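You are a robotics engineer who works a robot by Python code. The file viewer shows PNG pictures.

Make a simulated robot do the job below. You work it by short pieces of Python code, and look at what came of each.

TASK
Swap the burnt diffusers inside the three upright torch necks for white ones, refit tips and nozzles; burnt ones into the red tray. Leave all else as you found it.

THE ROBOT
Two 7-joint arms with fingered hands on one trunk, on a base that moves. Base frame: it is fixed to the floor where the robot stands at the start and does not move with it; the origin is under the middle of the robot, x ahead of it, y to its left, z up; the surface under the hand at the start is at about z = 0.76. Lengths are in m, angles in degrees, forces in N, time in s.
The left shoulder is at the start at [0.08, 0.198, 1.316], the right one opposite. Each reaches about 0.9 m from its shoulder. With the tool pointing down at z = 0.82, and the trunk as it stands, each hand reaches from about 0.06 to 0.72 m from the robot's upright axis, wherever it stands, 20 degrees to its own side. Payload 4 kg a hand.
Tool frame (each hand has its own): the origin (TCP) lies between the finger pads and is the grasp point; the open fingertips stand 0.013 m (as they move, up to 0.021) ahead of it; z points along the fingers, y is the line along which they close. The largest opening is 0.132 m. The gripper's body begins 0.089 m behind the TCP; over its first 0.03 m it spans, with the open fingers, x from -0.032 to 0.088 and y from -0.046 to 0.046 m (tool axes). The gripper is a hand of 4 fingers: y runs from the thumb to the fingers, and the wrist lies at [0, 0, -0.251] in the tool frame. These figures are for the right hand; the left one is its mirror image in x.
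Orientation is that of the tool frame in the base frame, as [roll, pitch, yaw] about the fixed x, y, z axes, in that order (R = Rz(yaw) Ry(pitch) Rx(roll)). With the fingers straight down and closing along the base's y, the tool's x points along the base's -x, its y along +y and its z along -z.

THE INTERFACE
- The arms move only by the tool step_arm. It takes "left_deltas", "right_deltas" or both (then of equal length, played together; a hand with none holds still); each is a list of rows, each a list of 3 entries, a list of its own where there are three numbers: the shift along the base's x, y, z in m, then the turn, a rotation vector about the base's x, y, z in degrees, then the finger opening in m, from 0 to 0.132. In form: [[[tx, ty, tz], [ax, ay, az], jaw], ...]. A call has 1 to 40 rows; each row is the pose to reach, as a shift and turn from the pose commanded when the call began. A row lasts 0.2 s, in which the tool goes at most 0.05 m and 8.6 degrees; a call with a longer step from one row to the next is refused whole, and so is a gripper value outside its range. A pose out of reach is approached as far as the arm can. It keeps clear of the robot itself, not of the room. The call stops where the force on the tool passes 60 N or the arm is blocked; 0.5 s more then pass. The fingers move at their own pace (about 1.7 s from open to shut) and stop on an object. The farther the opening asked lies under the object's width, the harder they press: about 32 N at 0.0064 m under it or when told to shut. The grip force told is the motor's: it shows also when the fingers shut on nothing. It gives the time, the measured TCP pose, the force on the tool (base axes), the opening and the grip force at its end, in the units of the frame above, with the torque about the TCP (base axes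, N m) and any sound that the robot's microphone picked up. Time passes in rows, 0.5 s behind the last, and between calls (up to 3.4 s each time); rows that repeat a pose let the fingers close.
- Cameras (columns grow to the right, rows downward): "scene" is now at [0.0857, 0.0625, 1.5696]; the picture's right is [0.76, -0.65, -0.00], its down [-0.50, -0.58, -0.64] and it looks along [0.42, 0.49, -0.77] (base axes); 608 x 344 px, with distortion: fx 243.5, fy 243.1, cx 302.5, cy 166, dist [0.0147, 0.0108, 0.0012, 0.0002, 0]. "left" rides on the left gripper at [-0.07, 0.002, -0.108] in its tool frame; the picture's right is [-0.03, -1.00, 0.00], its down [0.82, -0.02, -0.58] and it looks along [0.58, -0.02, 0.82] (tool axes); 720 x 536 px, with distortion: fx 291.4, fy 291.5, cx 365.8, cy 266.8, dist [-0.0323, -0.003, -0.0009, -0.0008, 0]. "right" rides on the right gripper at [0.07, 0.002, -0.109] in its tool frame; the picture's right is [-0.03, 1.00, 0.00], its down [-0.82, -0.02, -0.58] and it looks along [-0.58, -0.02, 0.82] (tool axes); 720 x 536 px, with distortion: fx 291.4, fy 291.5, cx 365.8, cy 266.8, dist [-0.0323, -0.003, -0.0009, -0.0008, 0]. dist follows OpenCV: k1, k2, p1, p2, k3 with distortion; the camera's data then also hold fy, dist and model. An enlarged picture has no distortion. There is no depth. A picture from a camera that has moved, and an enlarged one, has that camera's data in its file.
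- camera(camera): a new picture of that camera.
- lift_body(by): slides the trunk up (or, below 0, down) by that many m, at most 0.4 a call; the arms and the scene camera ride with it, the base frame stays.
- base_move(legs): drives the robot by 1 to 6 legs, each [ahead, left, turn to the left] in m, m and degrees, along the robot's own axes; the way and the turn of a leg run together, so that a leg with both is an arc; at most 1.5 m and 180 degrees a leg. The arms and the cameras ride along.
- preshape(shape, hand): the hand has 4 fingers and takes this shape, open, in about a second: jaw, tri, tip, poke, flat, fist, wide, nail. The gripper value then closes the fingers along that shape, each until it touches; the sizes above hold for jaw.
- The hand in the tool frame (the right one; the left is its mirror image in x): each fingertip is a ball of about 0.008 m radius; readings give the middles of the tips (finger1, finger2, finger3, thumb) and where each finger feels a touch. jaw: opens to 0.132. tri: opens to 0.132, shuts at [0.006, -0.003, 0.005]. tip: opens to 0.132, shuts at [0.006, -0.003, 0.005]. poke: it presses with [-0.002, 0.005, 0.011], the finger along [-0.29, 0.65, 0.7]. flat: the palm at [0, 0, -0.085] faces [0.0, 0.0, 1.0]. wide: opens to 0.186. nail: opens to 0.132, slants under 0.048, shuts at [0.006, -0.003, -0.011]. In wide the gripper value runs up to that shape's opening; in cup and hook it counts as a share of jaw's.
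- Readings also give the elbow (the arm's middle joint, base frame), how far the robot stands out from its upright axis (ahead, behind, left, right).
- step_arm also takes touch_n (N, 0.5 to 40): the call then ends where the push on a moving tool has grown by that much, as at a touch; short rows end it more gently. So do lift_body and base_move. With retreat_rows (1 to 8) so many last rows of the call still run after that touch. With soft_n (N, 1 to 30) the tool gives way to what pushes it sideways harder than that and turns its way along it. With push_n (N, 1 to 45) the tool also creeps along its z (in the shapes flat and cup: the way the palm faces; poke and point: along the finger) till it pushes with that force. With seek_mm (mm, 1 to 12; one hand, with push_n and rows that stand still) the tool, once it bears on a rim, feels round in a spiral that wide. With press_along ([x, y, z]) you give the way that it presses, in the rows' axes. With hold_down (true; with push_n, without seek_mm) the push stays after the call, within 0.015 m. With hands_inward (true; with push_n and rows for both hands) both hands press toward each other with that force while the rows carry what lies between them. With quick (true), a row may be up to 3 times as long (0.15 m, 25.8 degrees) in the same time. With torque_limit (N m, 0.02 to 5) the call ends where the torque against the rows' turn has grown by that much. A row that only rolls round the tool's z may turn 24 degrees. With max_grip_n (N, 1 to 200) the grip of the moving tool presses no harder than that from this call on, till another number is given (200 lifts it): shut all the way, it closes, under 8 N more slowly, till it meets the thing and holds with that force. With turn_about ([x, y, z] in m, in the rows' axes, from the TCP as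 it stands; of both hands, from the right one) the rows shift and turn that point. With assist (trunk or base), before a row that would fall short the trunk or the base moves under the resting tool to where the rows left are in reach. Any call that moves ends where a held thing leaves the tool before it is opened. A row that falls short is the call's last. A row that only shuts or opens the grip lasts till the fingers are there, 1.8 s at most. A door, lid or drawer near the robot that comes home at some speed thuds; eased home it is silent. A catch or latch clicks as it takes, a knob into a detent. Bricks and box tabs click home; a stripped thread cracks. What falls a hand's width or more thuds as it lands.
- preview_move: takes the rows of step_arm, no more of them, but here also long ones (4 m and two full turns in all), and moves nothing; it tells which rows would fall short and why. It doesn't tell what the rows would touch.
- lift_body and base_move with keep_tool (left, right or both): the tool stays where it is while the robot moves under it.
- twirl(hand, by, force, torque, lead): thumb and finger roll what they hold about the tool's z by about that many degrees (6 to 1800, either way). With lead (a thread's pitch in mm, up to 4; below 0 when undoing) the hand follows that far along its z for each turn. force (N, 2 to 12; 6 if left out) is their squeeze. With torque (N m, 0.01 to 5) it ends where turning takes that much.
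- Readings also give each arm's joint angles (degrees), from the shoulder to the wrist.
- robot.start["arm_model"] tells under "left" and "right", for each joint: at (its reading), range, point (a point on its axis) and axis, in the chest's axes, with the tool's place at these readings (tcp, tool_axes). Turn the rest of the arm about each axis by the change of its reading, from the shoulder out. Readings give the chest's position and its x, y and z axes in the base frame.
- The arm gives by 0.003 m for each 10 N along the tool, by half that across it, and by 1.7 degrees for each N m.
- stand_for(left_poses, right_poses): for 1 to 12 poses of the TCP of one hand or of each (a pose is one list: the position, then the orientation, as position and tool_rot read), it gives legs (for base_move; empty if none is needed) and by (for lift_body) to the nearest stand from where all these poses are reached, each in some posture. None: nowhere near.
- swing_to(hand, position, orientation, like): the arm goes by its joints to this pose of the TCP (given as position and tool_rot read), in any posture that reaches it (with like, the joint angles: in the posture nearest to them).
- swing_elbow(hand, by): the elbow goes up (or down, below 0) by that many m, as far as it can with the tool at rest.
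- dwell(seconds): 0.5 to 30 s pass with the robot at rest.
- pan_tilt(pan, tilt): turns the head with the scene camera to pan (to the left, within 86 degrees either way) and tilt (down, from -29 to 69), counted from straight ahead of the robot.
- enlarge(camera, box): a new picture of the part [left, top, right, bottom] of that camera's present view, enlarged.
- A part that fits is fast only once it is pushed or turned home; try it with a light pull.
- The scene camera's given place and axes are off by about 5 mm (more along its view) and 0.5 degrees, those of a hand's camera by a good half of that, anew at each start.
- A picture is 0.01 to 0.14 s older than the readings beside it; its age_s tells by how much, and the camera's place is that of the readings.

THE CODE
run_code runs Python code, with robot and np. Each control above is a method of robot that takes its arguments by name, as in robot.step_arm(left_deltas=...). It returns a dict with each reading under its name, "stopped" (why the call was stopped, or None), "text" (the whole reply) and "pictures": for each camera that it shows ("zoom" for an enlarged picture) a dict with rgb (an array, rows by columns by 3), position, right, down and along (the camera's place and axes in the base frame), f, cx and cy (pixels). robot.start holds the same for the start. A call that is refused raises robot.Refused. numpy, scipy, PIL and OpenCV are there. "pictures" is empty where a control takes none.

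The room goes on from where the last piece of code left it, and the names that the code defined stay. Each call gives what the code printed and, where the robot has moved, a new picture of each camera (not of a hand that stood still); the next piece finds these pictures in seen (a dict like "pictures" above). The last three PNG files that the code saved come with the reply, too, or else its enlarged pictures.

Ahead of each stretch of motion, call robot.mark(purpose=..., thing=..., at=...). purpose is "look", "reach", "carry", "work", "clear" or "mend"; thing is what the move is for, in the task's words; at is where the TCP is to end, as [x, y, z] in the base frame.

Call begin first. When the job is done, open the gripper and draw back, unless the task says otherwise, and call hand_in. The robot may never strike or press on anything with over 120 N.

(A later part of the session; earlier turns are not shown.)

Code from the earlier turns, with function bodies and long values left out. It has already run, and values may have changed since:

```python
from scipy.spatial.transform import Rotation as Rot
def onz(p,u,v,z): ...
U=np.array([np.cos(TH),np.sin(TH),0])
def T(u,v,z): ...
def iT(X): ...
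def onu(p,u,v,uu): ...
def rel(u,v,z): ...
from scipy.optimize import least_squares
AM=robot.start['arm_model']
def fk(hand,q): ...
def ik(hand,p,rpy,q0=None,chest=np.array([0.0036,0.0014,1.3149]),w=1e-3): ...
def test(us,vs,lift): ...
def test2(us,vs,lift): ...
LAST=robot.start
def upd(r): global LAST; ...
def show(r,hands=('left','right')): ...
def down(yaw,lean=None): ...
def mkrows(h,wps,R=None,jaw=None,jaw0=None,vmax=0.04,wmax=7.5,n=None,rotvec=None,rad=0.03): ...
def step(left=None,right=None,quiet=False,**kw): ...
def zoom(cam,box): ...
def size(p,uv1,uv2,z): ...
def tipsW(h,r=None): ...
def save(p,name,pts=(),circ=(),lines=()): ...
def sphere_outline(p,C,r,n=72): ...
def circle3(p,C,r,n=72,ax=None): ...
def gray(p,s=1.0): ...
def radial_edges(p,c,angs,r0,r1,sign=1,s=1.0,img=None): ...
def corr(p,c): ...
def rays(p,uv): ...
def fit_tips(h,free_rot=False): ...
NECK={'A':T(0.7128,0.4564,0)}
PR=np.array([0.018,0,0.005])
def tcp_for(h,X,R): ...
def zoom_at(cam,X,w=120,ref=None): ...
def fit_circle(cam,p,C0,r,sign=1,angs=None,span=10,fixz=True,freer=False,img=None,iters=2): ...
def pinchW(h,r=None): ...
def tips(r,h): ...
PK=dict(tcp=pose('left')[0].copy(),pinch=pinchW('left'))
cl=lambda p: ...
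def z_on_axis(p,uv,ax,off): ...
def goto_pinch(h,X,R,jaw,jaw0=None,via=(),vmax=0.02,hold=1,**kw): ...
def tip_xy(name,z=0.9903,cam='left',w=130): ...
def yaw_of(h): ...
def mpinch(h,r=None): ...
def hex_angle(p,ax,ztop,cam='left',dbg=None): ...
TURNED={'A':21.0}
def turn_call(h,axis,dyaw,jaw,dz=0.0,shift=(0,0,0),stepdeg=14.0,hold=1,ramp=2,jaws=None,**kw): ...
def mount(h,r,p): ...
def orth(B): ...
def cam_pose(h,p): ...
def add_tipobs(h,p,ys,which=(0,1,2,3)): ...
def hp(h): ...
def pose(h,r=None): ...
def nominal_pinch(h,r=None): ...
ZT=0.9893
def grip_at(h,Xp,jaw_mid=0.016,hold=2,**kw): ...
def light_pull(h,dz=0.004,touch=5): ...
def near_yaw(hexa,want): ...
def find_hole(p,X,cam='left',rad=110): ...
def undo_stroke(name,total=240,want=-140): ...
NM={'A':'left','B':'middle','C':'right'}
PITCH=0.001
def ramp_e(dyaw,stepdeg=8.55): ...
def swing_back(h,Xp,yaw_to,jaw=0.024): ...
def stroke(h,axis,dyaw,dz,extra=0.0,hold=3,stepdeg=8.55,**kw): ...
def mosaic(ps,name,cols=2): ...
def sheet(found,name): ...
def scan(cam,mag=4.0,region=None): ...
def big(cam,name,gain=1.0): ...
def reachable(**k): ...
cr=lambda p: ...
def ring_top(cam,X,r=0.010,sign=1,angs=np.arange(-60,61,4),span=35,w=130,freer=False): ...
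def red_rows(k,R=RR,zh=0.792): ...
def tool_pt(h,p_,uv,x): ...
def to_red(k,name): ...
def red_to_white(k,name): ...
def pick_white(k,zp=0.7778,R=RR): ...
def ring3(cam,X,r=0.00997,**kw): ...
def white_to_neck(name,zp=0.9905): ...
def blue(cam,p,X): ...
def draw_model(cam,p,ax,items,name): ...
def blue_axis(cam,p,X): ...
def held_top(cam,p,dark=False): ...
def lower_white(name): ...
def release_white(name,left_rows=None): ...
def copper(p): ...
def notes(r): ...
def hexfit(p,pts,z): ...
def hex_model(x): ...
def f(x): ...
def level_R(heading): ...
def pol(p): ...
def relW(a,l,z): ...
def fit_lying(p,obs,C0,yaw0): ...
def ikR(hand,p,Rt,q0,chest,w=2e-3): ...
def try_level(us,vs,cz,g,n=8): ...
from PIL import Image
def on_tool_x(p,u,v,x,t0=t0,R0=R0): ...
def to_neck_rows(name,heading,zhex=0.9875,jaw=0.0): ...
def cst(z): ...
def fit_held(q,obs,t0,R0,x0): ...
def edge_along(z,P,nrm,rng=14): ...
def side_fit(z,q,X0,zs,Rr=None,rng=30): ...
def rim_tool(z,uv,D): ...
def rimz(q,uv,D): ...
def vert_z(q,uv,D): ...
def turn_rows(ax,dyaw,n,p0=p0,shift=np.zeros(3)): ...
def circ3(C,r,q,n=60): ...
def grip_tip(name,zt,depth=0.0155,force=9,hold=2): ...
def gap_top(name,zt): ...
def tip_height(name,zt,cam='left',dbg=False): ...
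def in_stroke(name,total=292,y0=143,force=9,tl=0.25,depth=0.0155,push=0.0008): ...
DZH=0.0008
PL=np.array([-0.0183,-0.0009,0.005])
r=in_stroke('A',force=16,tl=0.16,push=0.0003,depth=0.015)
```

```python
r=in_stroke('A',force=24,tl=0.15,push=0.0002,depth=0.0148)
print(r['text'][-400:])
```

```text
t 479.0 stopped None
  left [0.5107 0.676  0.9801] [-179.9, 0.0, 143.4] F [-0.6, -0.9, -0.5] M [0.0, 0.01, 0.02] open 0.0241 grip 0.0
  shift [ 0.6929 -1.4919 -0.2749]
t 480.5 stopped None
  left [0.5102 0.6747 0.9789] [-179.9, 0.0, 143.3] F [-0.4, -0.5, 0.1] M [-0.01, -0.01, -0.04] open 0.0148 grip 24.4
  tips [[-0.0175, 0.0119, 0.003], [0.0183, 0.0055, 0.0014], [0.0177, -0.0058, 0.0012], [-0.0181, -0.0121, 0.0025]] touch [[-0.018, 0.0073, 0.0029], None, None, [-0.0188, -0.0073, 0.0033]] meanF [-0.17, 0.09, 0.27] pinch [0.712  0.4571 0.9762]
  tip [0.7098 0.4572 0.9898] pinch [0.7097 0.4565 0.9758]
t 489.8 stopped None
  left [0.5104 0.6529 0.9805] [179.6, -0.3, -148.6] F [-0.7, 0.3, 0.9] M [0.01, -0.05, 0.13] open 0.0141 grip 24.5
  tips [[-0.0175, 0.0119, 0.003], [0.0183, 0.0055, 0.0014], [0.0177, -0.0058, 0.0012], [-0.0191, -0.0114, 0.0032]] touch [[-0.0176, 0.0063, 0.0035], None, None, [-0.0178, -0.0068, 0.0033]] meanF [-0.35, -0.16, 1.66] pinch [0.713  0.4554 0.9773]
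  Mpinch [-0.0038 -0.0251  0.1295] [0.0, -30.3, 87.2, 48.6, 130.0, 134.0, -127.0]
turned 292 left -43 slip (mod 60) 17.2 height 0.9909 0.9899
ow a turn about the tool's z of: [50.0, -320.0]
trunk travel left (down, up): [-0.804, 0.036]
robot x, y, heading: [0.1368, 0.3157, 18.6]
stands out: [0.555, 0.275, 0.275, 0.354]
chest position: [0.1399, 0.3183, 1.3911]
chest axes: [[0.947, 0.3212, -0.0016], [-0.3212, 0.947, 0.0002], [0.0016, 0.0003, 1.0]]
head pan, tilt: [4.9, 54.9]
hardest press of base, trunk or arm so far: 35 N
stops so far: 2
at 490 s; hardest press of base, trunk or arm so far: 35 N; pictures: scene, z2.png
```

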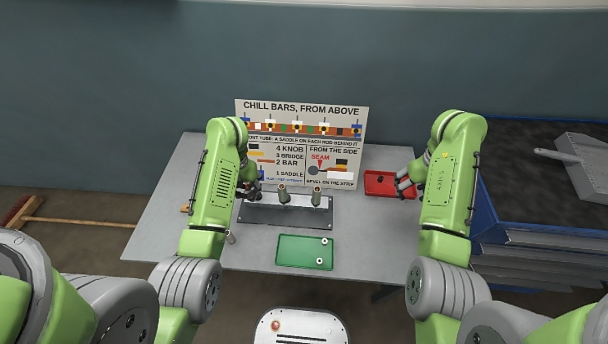

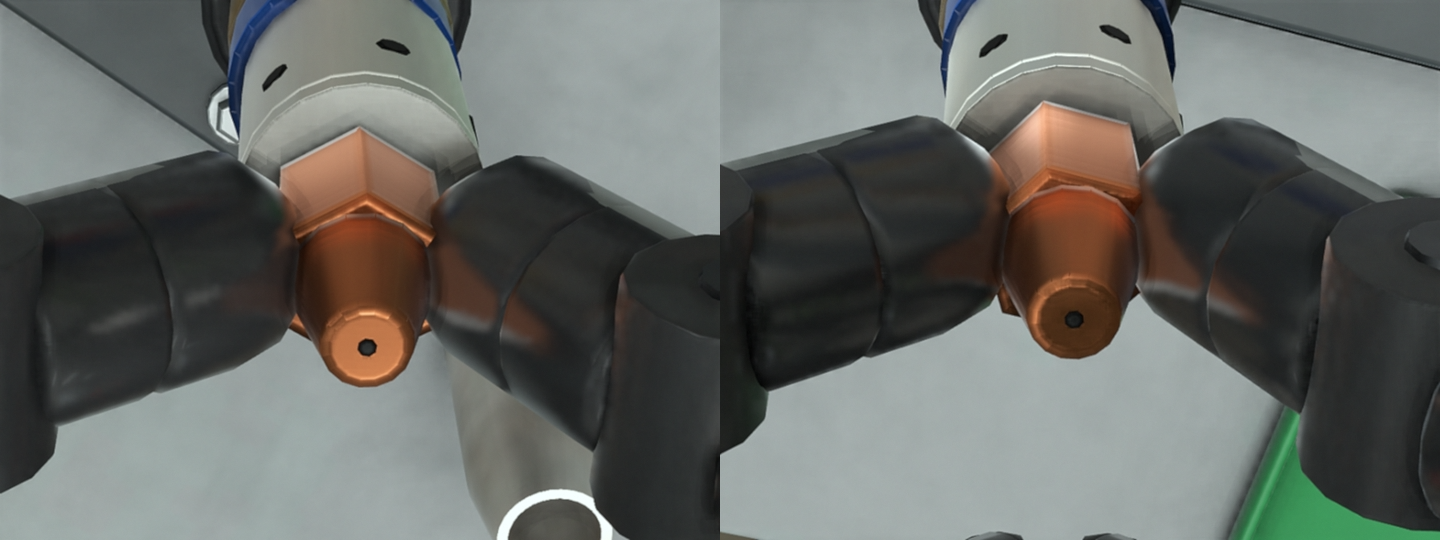

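```python
def nip(name,deg=9,tl=0.12):
    X0,p0_,uv0=tip_xy(name,z=ZT);h0=hex_angle(p0_,X0,ZT);ya=yaw_of('left')
    r=stroke('left',X0,-deg,0.0,hold=2,stepdeg=2.0,torque_limit=tl,max_grip_n=200)
    X1,p,uv=tip_xy(name,z=ZT);h1=hex_angle(p,X1,ZT)
    print('hand turned',round(ya-yaw_of('left'),1),'hex',h0,h1)
    S=Image.new('RGB',(1440,540));S.paste(Image.fromarray(p0_['rgb']),(0,0));S.paste(Image.fromarray(p['rgb']),(720,0));S.save('z2.png')
    return r
r=nip('A');print([l for l in r['text'].split('\n') if 'sound' in l or 'heard' in l])
```

```text
t 492.3 stopped None
  left [0.5089 0.6551 0.9798] [179.9, -0.2, -157.6] F [-0.5, 1.0, 2.7] M [0.03, -0.02, 0.18] open 0.014 grip 31.7
  tips [[-0.0175, 0.0119, 0.003], [0.0186, 0.0043, 0.0017], [0.0177, -0.0058, 0.0012], [-0.0182, -0.0102, 0.0031]] touch [[-0.018, 0.0066, 0.0027], None, None, [-0.0184, -0.0074, 0.003]] meanF [-0.66, 1.56, 1.96] pinch [0.7122 0.4556 0.9767]
  Mpinch [0.0101 0.0105 0.149 ] [0.5, -31.0, 88.6, 47.2, 131.0, 132.9, -135.8]
hand turned 9.0 hex 48.0 43.5
[]
at 492 s; hardest press of base, trunk or arm so far: 35 N; pictures: scene, left, z2.png
```

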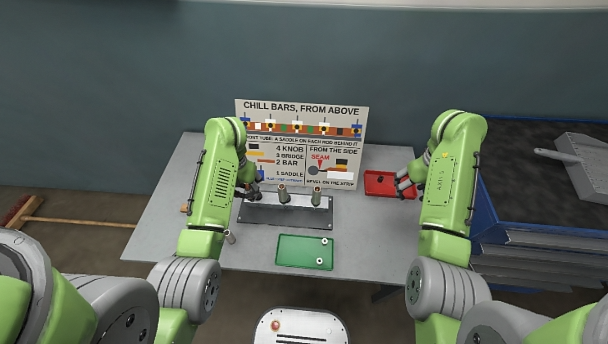

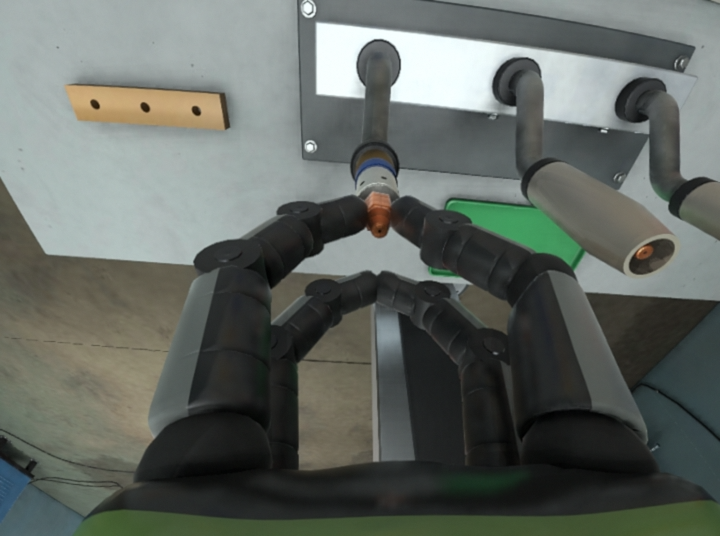

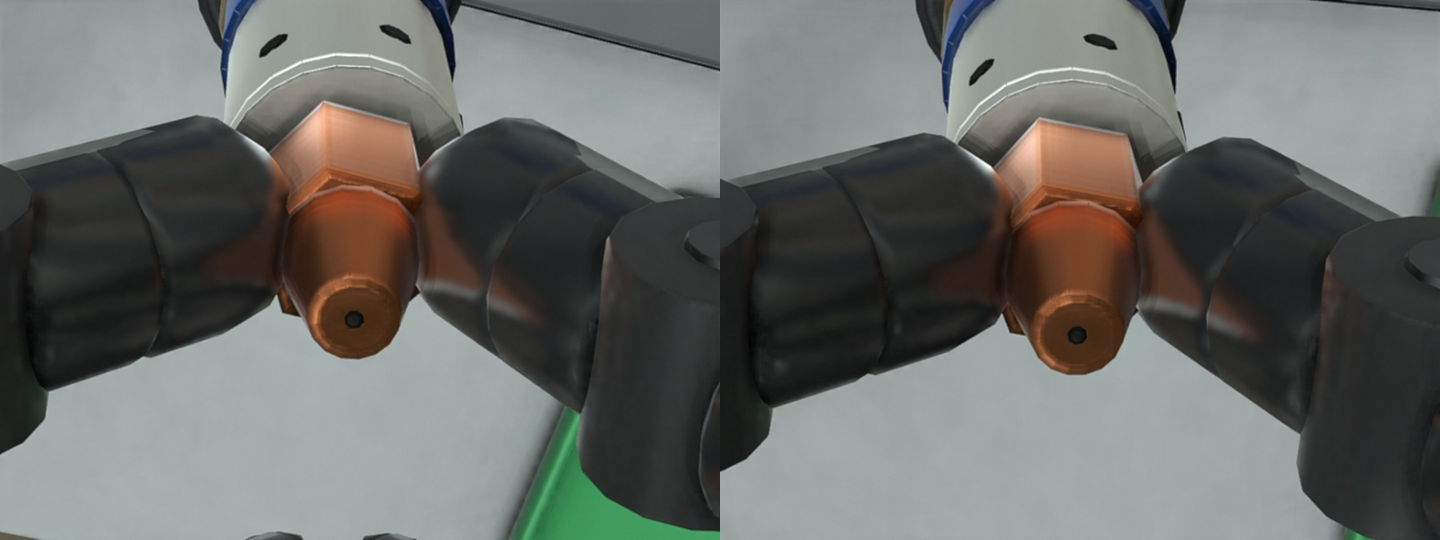

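```python
r=nip('A',deg=10,tl=0.10);print([l for l in r['text'].split('\n') if 'sound' in l or 'heard' in l])
```

```text
t 494.4 stopped None
  left [0.5071 0.6584 0.9795] [179.9, -0.3, -167.3] F [-0.1, 1.5, -0.2] M [0.01, 0.03, 0.2] open 0.014 grip 31.8
  tips [[-0.0177, 0.0113, 0.0032], [0.0186, 0.0043, 0.0017], [0.0177, -0.0058, 0.0012], [-0.0182, -0.0102, 0.0031]] touch [[-0.0186, 0.0066, 0.0027], None, None, [-0.0186, -0.008, 0.0029]] meanF [-0.71, 0.65, -0.37] pinch [0.7117 0.456  0.9763]
  Mpinch [0.0079 0.0197 0.1861] [1.0, -31.7, 90.2, 45.7, 131.7, 131.8, -145.2]
hand turned 9.7 hex 43.5 36.5
[]
at 494 s; hardest press of base, trunk or arm so far: 35 N; pictures: scene, left, z2.png
```

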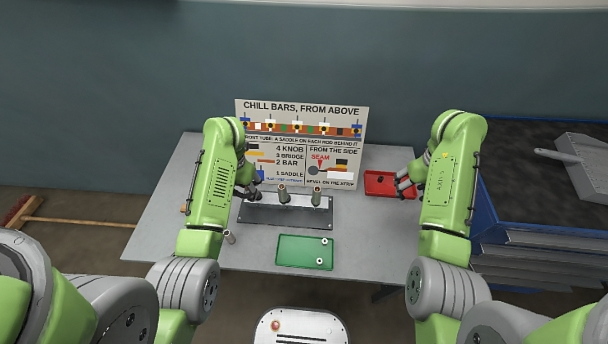

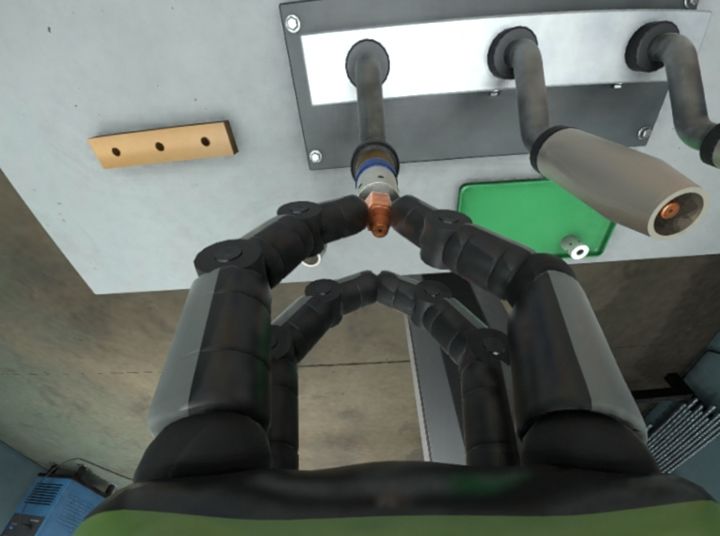

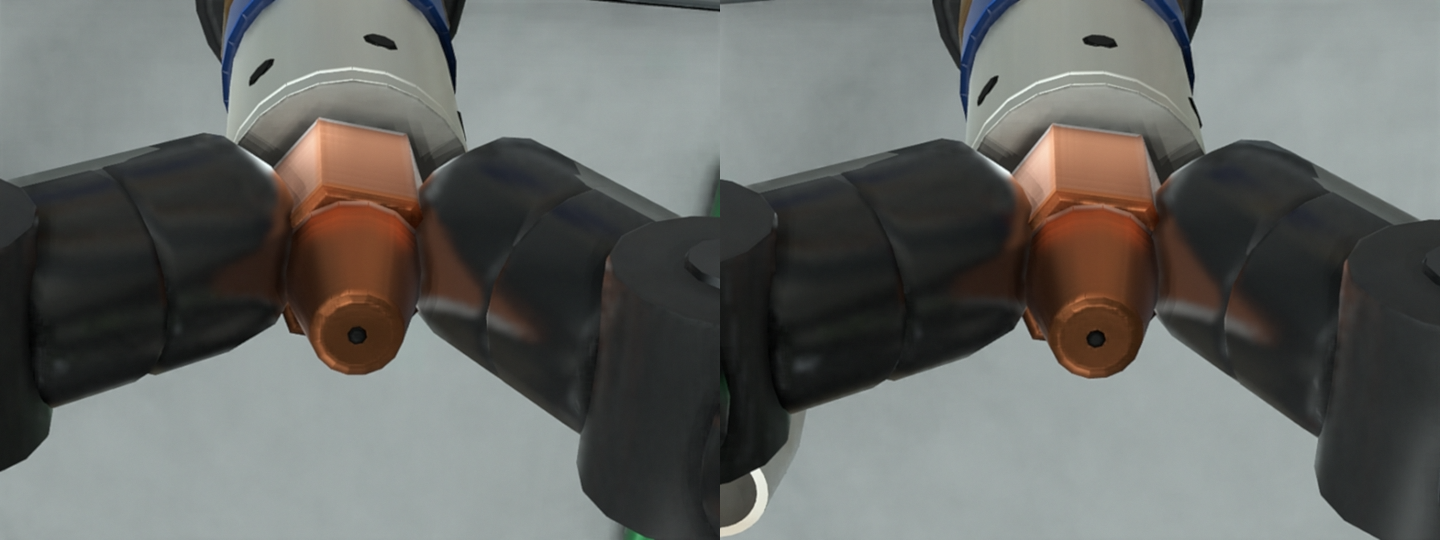

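```python
RN=down(-70)
PKA=PK['pinch'].copy()
p0,R0=pose('left')
rows=goto_pinch('left',np.r_[PKA[:2],0.875],RN,0.045,jaw0=0.03,via=[p0+[0,0,0.045],tcp_for('left',np.r_[PKA[:2],1.03],RN)],vmax=0.025,hold=0);print(len(rows))
print(robot.preview_move(left_deltas=rows)['text'])
```

```text
18
left hand would fall short: row 8, 9, 10, 11 (row 8: the arm would meet the robot's body; short by 0.018 m and 6.0 degrees; another posture of the arm reaches the last pose; with assist the robot looks for a place from which the rows are in reach)
left fingertips at the last pose, as now bent (base frame): [[0.392, 0.693, 0.877], [0.41, 0.662, 0.879], [0.419, 0.665, 0.879], [0.412, 0.701, 0.877]]
at 494 s; hardest press of base, trunk or arm so far: 35 N; pictures: scene
```

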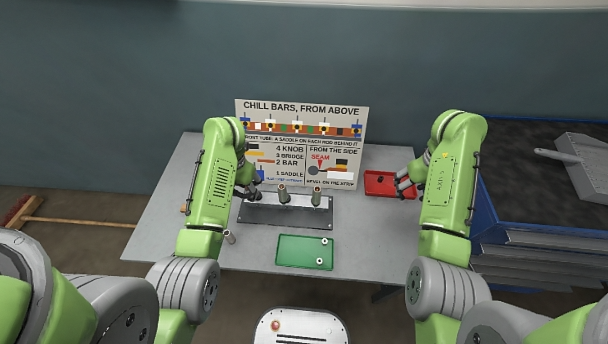

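```python
NECK.setdefault('B',T(0.7112,0.3458,0));NECK.setdefault('C',T(0.7112,0.2358,0))
OBS={'A':(NECK['A'],0.014,0.993),'B':(NECK['B'],0.014,0.993),'C':(NECK['C'],0.014,0.993),'nozzle':(PKA,0.014,0.842)}
def hand_pts(h,o):
    P=[];sx=-1 if h=='left' else 1
    for x in (-0.018,0.018):
        for s in (-1,1):
            K=np.array([[o/2+0.008,0.005,0.008],[o/2+0.021,-0.0145,0.011],[o/2*0.6+0.035,-0.047,0.017],[0.028,-0.085,0.017]])
            for a,b in zip(K,K[1:]):
                for t in np.linspace(0,1,5): k=a+(b-a)*t;P.append([x,s*k[0],k[1],k[2]])
    for z in (-0.089,-0.12,-0.16,-0.2):
        for x in np.linspace(-0.032,0.088,7):
            for y in np.linspace(-0.046,0.046,5): P.append([sx*x,y,z,0.003])
    return np.array(P)
def clear(h,rows,skip=(),obs=None,start=None):
    p0,R0=start or pose(h);out={}
    for i,rw in enumerate(rows):
        Ri=Rot.from_rotvec(np.radians(rw[1]))*R0;H=hand_pts(h,max(rw[2],0.014));W=p0+rw[0]+Ri.apply(H[:,:3])
        for n,(C,rr,zt) in (obs or OBS).items():
            if n in skip: continue
            dr=np.linalg.norm(W[:,:2]-C[:2],axis=1)-rr;dz=W[:,2]-zt
            d=np.where((dr>0)&(dz>0),np.hypot(dr,dz),np.maximum(dr,dz))-H[:,3]
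            if n not in out or d.min()<out[n][0]: out[n]=(round(float(d.min()),4),i)
        d=(0.853-W@U-H[:,3]).min()
        if 'placard' not in out or d<out['placard'][0]: out['placard']=(round(float(d),4),i)
    return out
p0,R0=pose('left')
rows=goto_pinch('left',np.r_[PKA[:2],0.862],RN,0.046,jaw0=0.034,via=[p0+T(-0.05,0.0,0.012),tcp_for('left',T(0.612,0.52,0.93),RN)],vmax=0.025,hold=0,wmax=8.4);print(len(rows))
print(robot.preview_move(left_deltas=rows)['text']);print(clear('left',rows),clear('left',rows[4:]))
```

```text
16
every row is in reach
left fingertips at the last pose, as now bent (base frame): [[0.392, 0.693, 0.864], [0.41, 0.662, 0.866], [0.419, 0.665, 0.866], [0.412, 0.701, 0.864]]
{'A': (0.0027, 0), 'B': (0.0434, 0), 'C': (0.1474, 0), 'nozzle': (0.0177, 15), 'placard': (0.0671, 0)} {'A': (0.0149, 3), 'B': (0.0625, 0), 'C': (0.1619, 0), 'nozzle': (0.0177, 11), 'placard': (0.1048, 0)}
at 494 s; hardest press of base, trunk or arm so far: 35 N; pictures: scene
```

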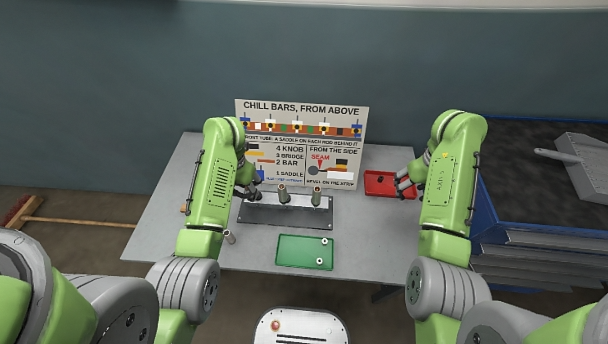

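```python
robot.mark(purpose='reach',thing='nozzle of the left torch neck',at=tcp_for('left',np.r_[PKA[:2],0.811],RN).tolist())
r=step(left=[[[0,0,0],[0,0,0],0.034]]+rows+rows[-1:],max_grip_n=20);tips(r,'left');print(r['left_joint angles'])
ZN=0.993-0.912+0.76
C,rr,res,p=ring_top('left',np.r_[PKA[:2],ZN],r=0.0108,sign=-1,angs=np.arange(0,360,6),span=45,freer=True);print(iT(C),rr,res)
```

```text
t 498.1 stopped stopped in row 11 (left hand): the arm was blocked (arm near the robot's body); the commanded pose is now the measured one
  left [0.4291 0.6652 0.9501] [179.7, -0.1, -116.3] F [-0.3, 0.4, 0.3] M [0.01, -0.02, -0.03] open 0.0416 grip 0.1
  tips [[-0.0181, 0.0281, 0.0053], [0.0187, 0.0281, 0.0047], [0.0179, -0.0292, 0.0049], [-0.019, -0.0287, 0.0045]] touch None meanF None pinch [0.6357 0.5021 0.9452]
[7.0, -46.2, 81.5, 69.4, 131.1, 132.6, -100.8]
[0.6051 0.5269 0.841 ] 0.010708851341820817 0.01709844966623318
at 498 s; hardest press of base, trunk or arm so far: 35 N; pictures: scene, left, ring.png
```

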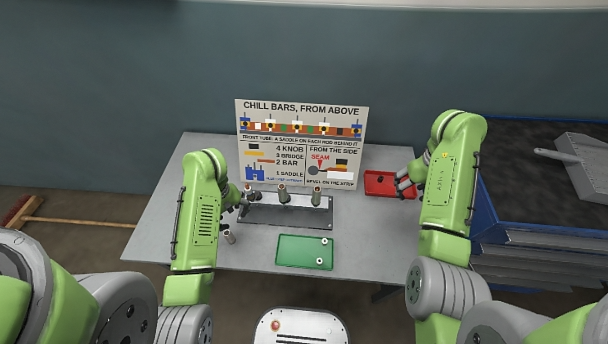

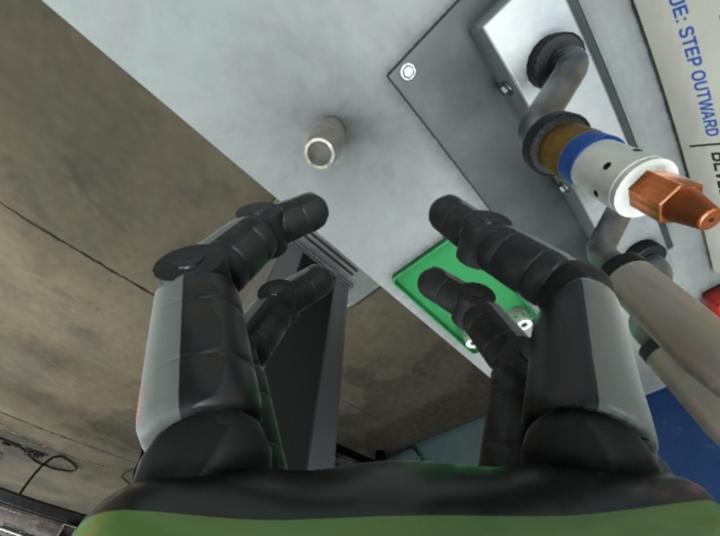

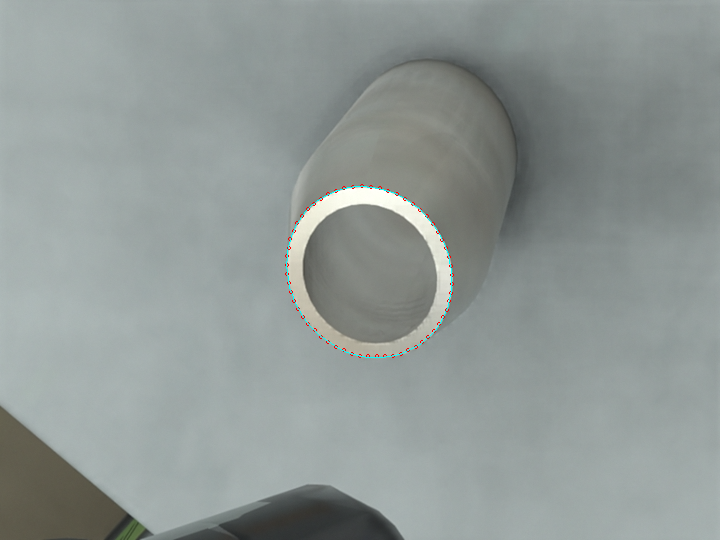

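```python
PKA=np.r_[C[:2],0];OBS['nozzle']=(PKA,0.014,0.842)
print(LAST['text'][:200],LAST['left_elbow'],LAST['hardest press of base, trunk or arm so far'],LAST['stops so far'],LAST['chest position'])
print(robot.start['arm_model']['left']['range'])
for yw in (-70,-30,19):
    rows=goto_pinch('left',np.r_[PKA[:2],0.862],down(yw),0.046,vmax=0.025,hold=0,wmax=8.4);print(yw,len(rows))
    print(robot.preview_move(left_deltas=rows)['text'][:300]);print(clear('left',rows))
```

```text
time_s: 498.1
left_position: [0.4291, 0.6652, 0.9501]
left_tool_rot: [179.7, -0.1, -116.3]
left_ft_force: [-0.3, 0.4, 0.3]
left_ft_torque: [0.01, -0.02, -0.03]
left_opening: 0.0416
left_finger_force:  [0.1564, 0.5327, 1.1587] 35 N 3 [0.1398, 0.3182, 1.391]
[[-107.0, 107.0], [-66.0, 124.0], [-26.0, 95.0], [2.0, 147.0], [-164.0, 164.0], [-164.0, 164.0], [-172.0, 172.0]]
-70 8
every row is in reach
left fingertips at the last pose, as now bent (base frame): [[0.373, 0.686, 0.862], [0.387, 0.653, 0.862], [0.44, 0.672, 0.862], [0.427, 0.707, 0.862]]
{'A': (0.013, 0), 'B': (0.0867, 0), 'C': (0.1864, 0), 'nozzle': (0.0177, 7), 'placard': (0.1339, 0)}
-30 14
every row is in reach
left fingertips at the last pose, as now bent (base frame): [[0.387, 0.671, 0.862], [0.418, 0.653, 0.862], [0.447, 0.703, 0.862], [0.415, 0.721, 0.862]]
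{'A': (0.0124, 0), 'B': (0.086, 0), 'C': (0.1857, 0), 'nozzle': (0.0177, 13), 'placard': (0.1328, 0)}
19 22
every row is in reach
left fingertips at the last pose, as now bent (base frame): [[0.411, 0.668, 0.862], [0.445, 0.681, 0.862], [0.426, 0.735, 0.862], [0.391, 0.723, 0.862]]
{'A': (0.0122, 1), 'B': (0.0859, 0), 'C': (0.1855, 0), 'nozzle': (0.0177, 21), 'placard': (0.1325, 0)}
at 498 s; hardest press of base, trunk or arm so far: 35 N; pictures: scene
```

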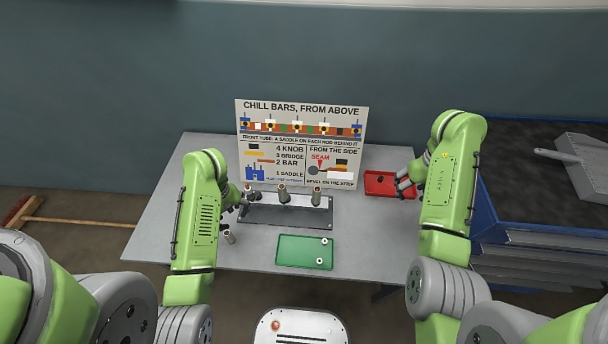

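```python
def chest_frame():
    return np.array(LAST['chest position']),np.array(LAST['chest axes']).T
def ik_pinch(h,X,R,q0):
    c,A=chest_frame();tg=tcp_for(h,X,R)
    return ikR(h,A.T@(tg-c),Rot.from_matrix(A.T)*R,q0,np.zeros(3))
qn=np.array(LAST['left_joint angles'])
print(ik_pinch('left',nominal_pinch('left'),pose('left')[1],qn))
for X in (T(0.605,0.527,0.862),T(0.605,0.527,0.81),T(0.66,0.53,0.93),T(0.70,0.53,1.04),T(0.711,0.456,1.045),T(0.711,0.346,1.045)):
    print(iT(X))
    for yw in (-116,-70,-30,19,70):
        q0=np.array([3,-20,70,60,115,150,yw+10.]);q,e1,e2=ik_pinch('left',X,down(yw),q0);print('   ',yw,np.round(q),round(e1,1),round(e2,1))
```

```text
(array([   7.0404,  -45.5222,   81.3695,   68.7105,  131.0737,  132.6507, -100.8292]), np.float64(0.00013723718553414606), np.float64(5.388255948648279e-05))
[0.605 0.527 0.862]
    -116 [  13.  -38.   55.   82.  138.  122. -100.] 0.0 0.0
    -70 [ 11. -36.  55.  80. 138. 122. -52.] 0.0 0.0
    -30 [ 12. -34.  55.  77. 138. 122. -13.] 0.0 0.0
    19 [ 14. -32.  55.  75. 138. 122.  34.] 0.0 0.0
    70 [ 17. -32.  55.  75. 138. 122.  83.] 0.0 0.0
[0.605 0.527 0.81 ]
    -116 [ 13. -35.  50.  76. 145. 110. -93.] 0.0 0.0
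    -70 [ 11. -33.  50.  74. 144. 110. -46.] 0.0 0.0
    -30 [ 12. -30.  49.  71. 144. 110.  -6.] 0.0 0.0
    19 [ 14. -28.  49.  70. 144. 110.  41.] 0.0 0.0
    70 [ 17. -29.  50.  70. 145. 110.  89.] 0.0 0.0
[0.66 0.53 0.93]
    -116 [  12.  -30.   64.   74.  128.  138. -109.] 0.0 0.0
    -70 [ 10. -27.  63.  72. 128. 138. -61.] 0.0 0.0
    -30 [ 11. -25.  63.  70. 128. 137. -21.] 0.0 0.0
    19 [ 12. -22.  62.  67. 128. 137.  26.] 0.0 0.0
    70 [ 15. -23.  63.  68. 129. 137.  75.] 0.0 0.0
[0.7  0.53 1.04]
    -116 [  10.  -27.   89.   54.  113.  156. -122.] 0.0 0.0
    -70 [  9. -23.  87.  52. 113. 156. -75.] 0.0 0.0
    -30 [ 10. -19.  85.  50. 113. 156. -35.] 0.0 0.0
    19 [ 11. -16.  83.  48. 114. 155.  13.] 0.0 0.0
    70 [ 13. -17.  84.  48. 114. 155.  62.] 0.0 0.0
[0.711 0.456 1.045]
    -116 [  -1.  -25.   88.   53.  111.  159. -113.] 0.0 0.0
    -70 [ -2. -21.  86.  51. 111. 159. -66.] 0.0 0.0
    -30 [ -1. -17.  84.  50. 111. 158. -26.] 0.0 0.0
    19 [  1. -15.  82.  49. 112. 157.  21.] 0.0 0.0
    70 [  3. -17.  84.  49. 112. 157.  70.] 0.0 0.0
[0.711 0.346 1.045]
    -116 [ -17.  -18.   83.   53.  108.  162. -100.] 0.0 0.0
    -70 [-17. -14.  80.  51. 109. 161. -53.] 0.0 0.0
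    -30 [-16. -11.  78.  50. 109. 160. -14.] 0.0 0.0
    19 [-14. -10.  77.  49. 110. 160.  34.] 0.0 0.0
    70 [-12. -13.  80.  50. 110. 160.  83.] 0.0 0.0
at 498 s; hardest press of base, trunk or arm so far: 35 N; pictures: none, as the robot has not moved
```

```python
RN=down(-20)
rows=goto_pinch('left',np.r_[PKA[:2],0.811],RN,0.046,via=[tcp_for('left',np.r_[PKA[:2],0.88],down(-65))],vmax=0.02,hold=1,wmax=8.4);print(len(rows),clear('left',rows))
if reachable(left_deltas=rows):
    r=step(left=rows);tips(r,'left');print(r['left_joint angles'])
    C,rr,res,p=ring_top('left',np.r_[PKA[:2],ZN],r=0.0107,sign=-1,angs=np.arange(0,360,6),span=45,freer=True,w=160);print(iT(C),rr,res,iT(nominal_pinch('left')))
```

```text
17 {'A': (0.0126, 0), 'B': (0.0862, 0), 'C': (0.1858, 0), 'nozzle': (0.0081, 15), 'placard': (0.133, 0)}
t 499.6 stopped stopped in row 4 (left hand): the arm was blocked (arm near the robot's body); the commanded pose is now the measured one
  left [0.4275 0.6665 0.9431] [179.6, -0.2, -111.5] F [0.1, 0.3, -0.4] M [-0.04, -0.03, -0.05] open 0.0456 grip 0.0
  tips [[-0.0182, 0.031, 0.0046], [0.0181, 0.0308, 0.0053], [0.0191, -0.0309, 0.0047], [-0.0189, -0.0306, 0.0052]] touch None meanF None pinch [0.6331 0.5053 0.9381]
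[7.4, -44.7, 78.2, 71.9, 130.0, 134.1, -97.4]
[0.6042 0.5271 0.841 ] 0.010666800576684229 0.01843665508719991 [0.6313 0.5044 0.9373]
at 500 s; hardest press of base, trunk or arm so far: 35 N; pictures: scene, left, ring.png
```

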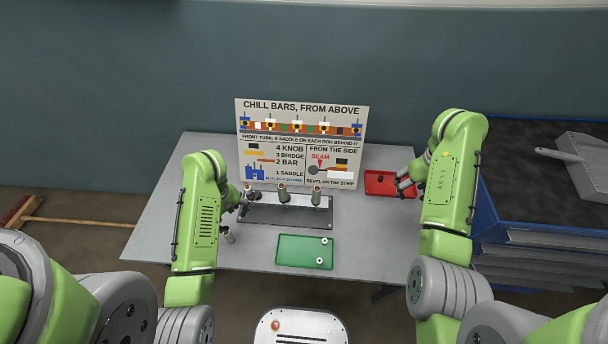

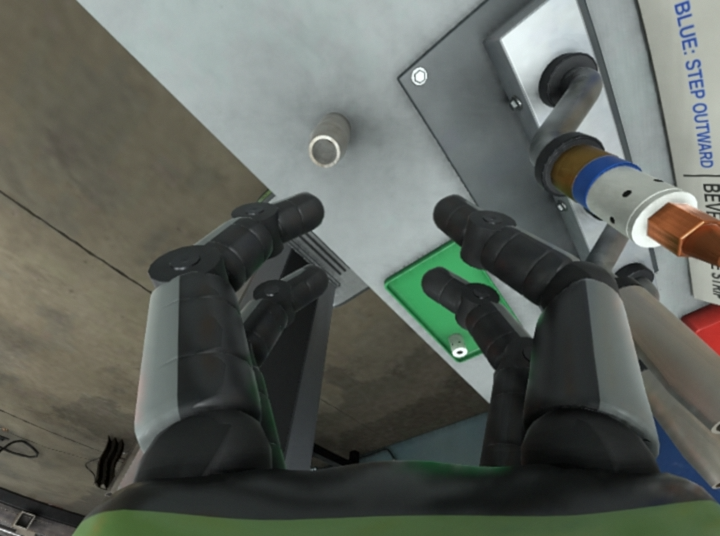

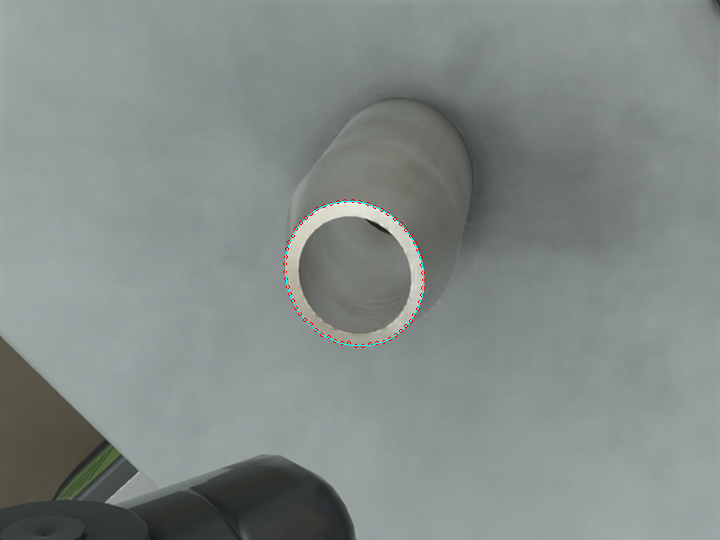

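```python
qn=np.array(LAST['left_joint angles']);c,A=chest_frame();p0,R0=pose('left')
print(LAST['left_elbow'],A.T@(np.array(LAST['left_elbow'])-c))
m=AM['left'];lo,hi=np.array(m['range']).T
def ik_fix(hand,p,Rt,q0,j,val):
    Rm=Rt.as_matrix()
    def f(q):
        P,R,_=fk(hand,q);return np.r_[(P-p)*100,Rot.from_matrix(R@Rm.T).as_rotvec()*20,(q[j]-val)*0.1]
    s=least_squares(f,q0,max_nfev=60);return s.x,np.linalg.norm(s.fun)
for rng in (range(78,110,6),range(78,20,-6)):
    q=qn.copy()
    for j3 in rng:
        q,e=ik_fix('left',A.T@(p0-c),Rot.from_matrix(A.T)*R0,q,2,j3);print(np.round(q),round(e,3),'elbow',np.round(fk('left',q)[2][3],3),'j3pt',np.round(fk('left',q)[2][2],3))
print(np.round(m['point'],3),np.round(m['axis'],2),m['at'])
```

```text
[0.1538, 0.5345, 1.1482] [ 0.0814  0.2007 -0.2395]
[  8. -45.  78.  72. 130. 134. -98.] 0.0 elbow [ 0.082  0.197 -0.239] j3pt [-0.04   0.18  -0.119]
[  8. -48.  84.  67. 133. 130. -95.] 0.0 elbow [ 0.08   0.196 -0.226] j3pt [-0.047  0.179 -0.112]
[  8. -51.  90.  61. 136. 126. -92.] 0.0 elbow [ 0.079  0.196 -0.213] j3pt [-0.053  0.178 -0.105]
[  8. -54.  96.  56. 138. 122. -90.] 0.0 elbow [ 0.079  0.196 -0.199] j3pt [-0.059  0.177 -0.097]
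[  8. -58. 102.  50. 140. 117. -87.] 0.0 elbow [ 0.079  0.196 -0.184] j3pt [-0.064  0.177 -0.09 ]
[  8. -60. 108.  44. 143. 113. -85.] 0.0 elbow [ 0.08   0.196 -0.169] j3pt [-0.068  0.176 -0.083]
[  8. -45.  78.  72. 130. 134. -98.] 0.0 elbow [ 0.082  0.197 -0.239] j3pt [-0.04   0.18  -0.119]
[   8.  -41.   72.   76.  127.  138. -101.] 0.0 elbow [ 0.084  0.197 -0.251] j3pt [-0.032  0.181 -0.126]
[   8.  -38.   66.   81.  124.  143. -104.] 0.0 elbow [ 0.087  0.197 -0.263] j3pt [-0.024  0.182 -0.133]
[   8.  -34.   60.   86.  120.  147. -108.] 0.0 elbow [ 0.089  0.198 -0.274] j3pt [-0.016  0.183 -0.139]
[   8.  -30.   54.   90.  117.  152. -111.] 0.0 elbow [ 0.092  0.198 -0.284] j3pt [-0.007  0.184 -0.144]
[   8.  -27.   48.   94.  112.  157. -116.] 0.0 elbow [ 0.095  0.198 -0.293] j3pt [ 0.002  0.186 -0.149]
[   8.  -23.   42.   99.  107.  162. -121.] 0.0 elbow [ 0.098  0.199 -0.301] j3pt [ 0.011  0.187 -0.154]
[   8.  -20.   36.  103.  100.  170. -128.] 0.0 elbow [ 0.101  0.199 -0.309] j3pt [ 0.02   0.188 -0.157]
[   8.  -17.   31.  106.   90.  180. -138.] 0.14 elbow [ 0.102  0.199 -0.315] j3pt [ 0.028  0.189 -0.16 ]
[   8.  -15.   26.  109.   90.  180. -138.] 0.452 elbow [ 0.101  0.199 -0.319] j3pt [ 0.033  0.19  -0.162]
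[[ 0.076  0.196  0.101]
 [ 0.077  0.196  0.001]
 [ 0.059  0.176 -0.165]
 [ 0.176  0.3   -0.187]
 [ 0.246  0.375 -0.173]
 [ 0.371  0.508 -0.074]
 [ 0.372  0.508 -0.144]] [[-0.   -0.    1.  ]
 [ 0.73 -0.69  0.  ]
 [ 0.73 -0.69  0.  ]
 [ 0.73 -0.69  0.  ]
 [-0.6  -0.64 -0.47]
 [-0.75 -0.45  0.5 ]
 [-0.   -0.    1.  ]] [46.67, -9.2, 79.5, 47.85, 105.79, 163.96, 149.08]
at 500 s; hardest press of base, trunk or arm so far: 35 N; pictures: none, as the robot has not moved
```

```python
robot.mark(purpose='mend',thing='nozzle of the left torch neck',at=p0.tolist())
r=upd(robot.swing_elbow(hand='left',by=-0.05));show(r,['left']);print(r['left_joint angles'],r['left_elbow'],r['text'][-200:])
if r['left_joint angles'][1]>-36:
    robot.mark(purpose='reach',thing='nozzle of the left torch neck',at=tcp_for('left',np.r_[PKA[:2],0.811],RN).tolist())
    rows=goto_pinch('left',np.r_[PKA[:2],0.811],RN,0.046,via=[tcp_for('left',np.r_[PKA[:2],0.87],down(-65))],vmax=0.02,hold=1,wmax=8.4);print(len(rows),clear('left',rows))
    if reachable(left_deltas=rows):
        r=step(left=rows);tips(r,'left');print(r['left_joint angles'])
        C,rr,res,p=ring_top('left',np.r_[PKA[:2],ZN],r=0.0107,sign=-1,angs=np.arange(0,360,6),span=45,freer=True,w=160);print(iT(C),rr,res,iT(nominal_pinch('left')))
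```

```text
t 500.5 stopped None
  left [0.4275 0.6665 0.9431] [179.7, -0.2, -111.5] F [0.2, 0.0, 0.0] M [0.03, -0.01, -0.01] open 0.0456 grip 0.1
[7.4, -44.0, 77.1, 73.2, 128.9, 135.8, -98.6] [0.1556, 0.5326, 1.1456] 41, 0.3171, 1.3856]
chest axes: [[0.947, 0.3212, -0.0014], [-0.3212, 0.947, 0.0002], [0.0014, 0.0003, 1.0]]
head pan, tilt: [4.9, 54.9]
hardest press of base, trunk or arm so far: 35 N
stops so far: 4
at 501 s; hardest press of base, trunk or arm so far: 35 N; pictures: scene
```

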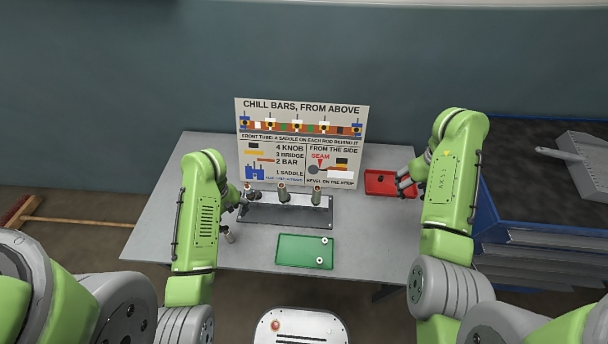

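```python
print(r['text'][:100],[l for l in r['text'].split('\n') if 'elbow' in l])
RN=down(19)
robot.mark(purpose='reach',thing='nozzle of the left torch neck',at=tcp_for('left',np.r_[PKA[:2],0.811],RN).tolist())
P0=nominal_pinch('left');y0=yaw_of('left');p0,R0=pose('left')
def curve_rows(h,ctrl,R1,jaw0,jaw1,n,rot=(0,1),dyaw=None):
    """pinch along a Bezier curve through control points, turning about the pinch"""
    from math import comb
    p0,R0=pose(h);Pv=PL if h=='left' else PR;P=np.array([p0+R0.apply(Pv)]+list(ctrl));k=len(P)-1
    t=np.linspace(0,1,400)[:,None];B=sum(comb(k,i)*t**i*(1-t)**(k-i)*P[i] for i in range(k+1))
    s=np.r_[0,np.cumsum(np.linalg.norm(np.diff(B,axis=0),axis=1))];s/=s[-1]
    rv=(R1*R0.inv()).as_rotvec();rows=[]
    sm=lambda x,a:x*x*(3-2*x)*a+(1-a)*x
    for i in range(1,n+1):
        x=i/n;e=sm(x,0.6);er=sm(np.clip((x-rot[0])/(rot[1]-rot[0]),0,1),0.3)
        Pp=np.array([np.interp(e,s,B[:,j]) for j in range(3)]);Ri=Rot.from_rotvec(rv*er)*R0
        rows.append([(Pp-Ri.apply(Pv)-p0).tolist(),np.degrees(rv*er).tolist(),float(jaw0+(jaw1-jaw0)*e)])
    return rows
def rowmax(rows):
    R_=[[[0,0,0],[0,0,0],0]]+rows
    return round(max(np.linalg.norm(np.subtract(b[0],a[0])) for a,b in zip(R_,R_[1:])),4),round(max(np.linalg.norm(np.subtract(b[1],a[1])) for a,b in zip(R_,R_[1:])),2)
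rows=curve_rows('left',[T(0.665,0.545,0.91),T(0.65,0.54,0.865),np.r_[PKA[:2],0.858]],RN,0.046,0.046,18)
print(rowmax(rows),clear('left',rows))
if reachable(left_deltas=rows):
    r=step(left=rows);tips(r,'left');print(r['left_joint angles'])
    C,rr,res,p=ring_top('left',np.r_[PKA[:2],ZN],r=0.0107,sign=-1,angs=np.arange(0,360,6),span=45,freer=True,w=160);print(iT(C),rr,res,iT(nominal_pinch('left')))
```

```text
time_s: 500.5
left_position: [0.4275, 0.6665, 0.9431]
left_tool_rot: [179.7, -0.2, -111.5]
left_ft_f ['left_elbow: [0.1556, 0.5326, 1.1456]', 'right_elbow: [0.3802, 0.1677, 1.2039]']
(np.float64(0.0092), np.float64(8.32)) {'A': (0.0023, 4), 'B': (0.0883, 0), 'C': (0.1907, 0), 'nozzle': (0.0147, 17), 'placard': (0.1285, 8)}
t 504.5 stopped None
  left [0.4194 0.7016 0.8645] [-180.0, 0.4, 19.2] F [0.2, -0.4, 0.7] M [0.01, 0.0, 0.02] open 0.0456 grip 0.0
  tips [[-0.0182, 0.031, 0.0046], [0.0181, 0.0308, 0.0053], [0.0191, -0.0309, 0.0047], [-0.0189, -0.0306, 0.0052]] touch None meanF None pinch [0.6064 0.5266 0.8597]
[13.7, -24.5, 41.2, 86.5, 132.9, 129.9, 29.8]
[0.6065 0.5285 0.841 ] 0.009701065856650409 0.16263980354129254 [0.606  0.5275 0.8597]
at 504 s; hardest press of base, trunk or arm so far: 35 N; pictures: scene, left, ring.png
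```

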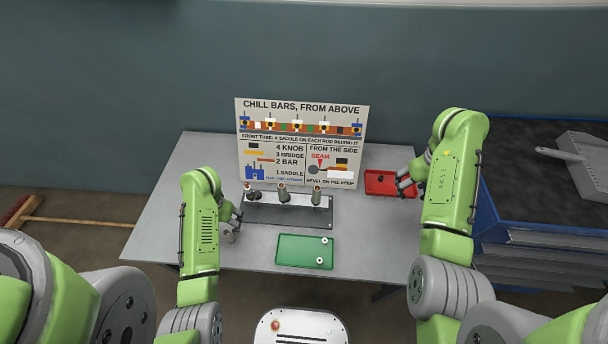

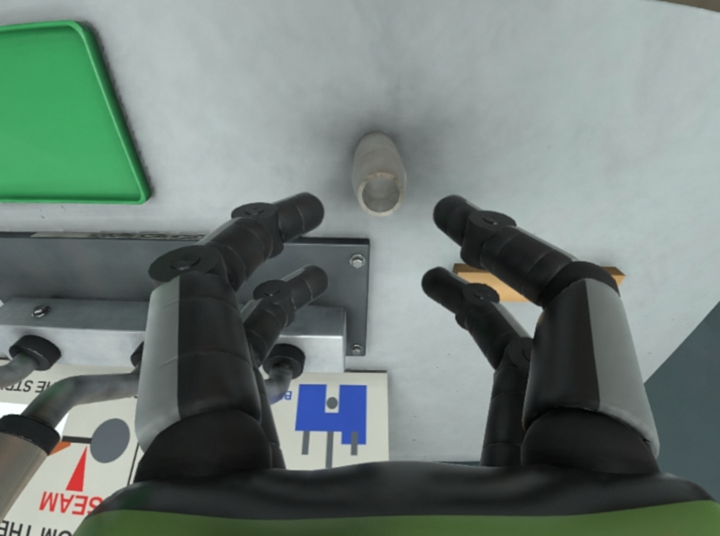

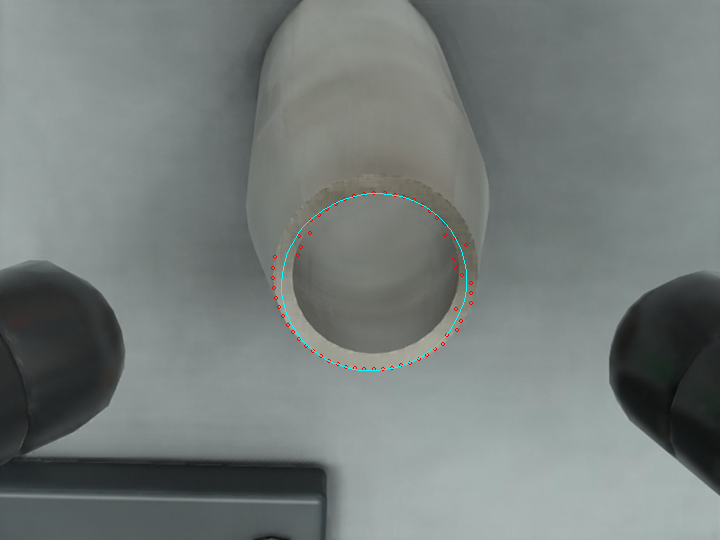

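```python
C=onz(cl(p),376,274,ZN);print(iT(C));PKA=np.r_[(C[:2]+PKA[:2])/2,0]
rows=goto_pinch('left',PKA+[0,0,0.811],RN,0.042,jaw0=0.046,vmax=0.013,hold=1)
r=step(left=rows);tips(r,'left')
p=zoom_at('left',PKA+[0,0,0.82],w=200);save(p,'ring.png',lines=[circle3(cl(p),PKA+[0,0,ZN],0.0107),circle3(cl(p),PKA+[0,0,0.76],0.014)]);print(iT(nominal_pinch('left')))
```

```text
[0.6052 0.5286 0.841 ]
t 505.8 stopped None
  left [0.4188 0.7021 0.8161] [-179.9, 0.2, 19.1] F [-0.4, 0.1, -0.6] M [-0.01, 0.0, 0.01] open 0.0425 grip 0.1
  tips [[-0.0175, 0.0306, 0.0046], [0.0173, 0.0288, 0.0047], [0.0182, -0.029, 0.0049], [-0.0195, -0.0288, 0.0051]] touch None meanF None pinch [0.606  0.5266 0.8113]
[0.6058 0.5278 0.8101]
at 506 s; hardest press of base, trunk or arm so far: 35 N; pictures: scene, left, ring.png
```

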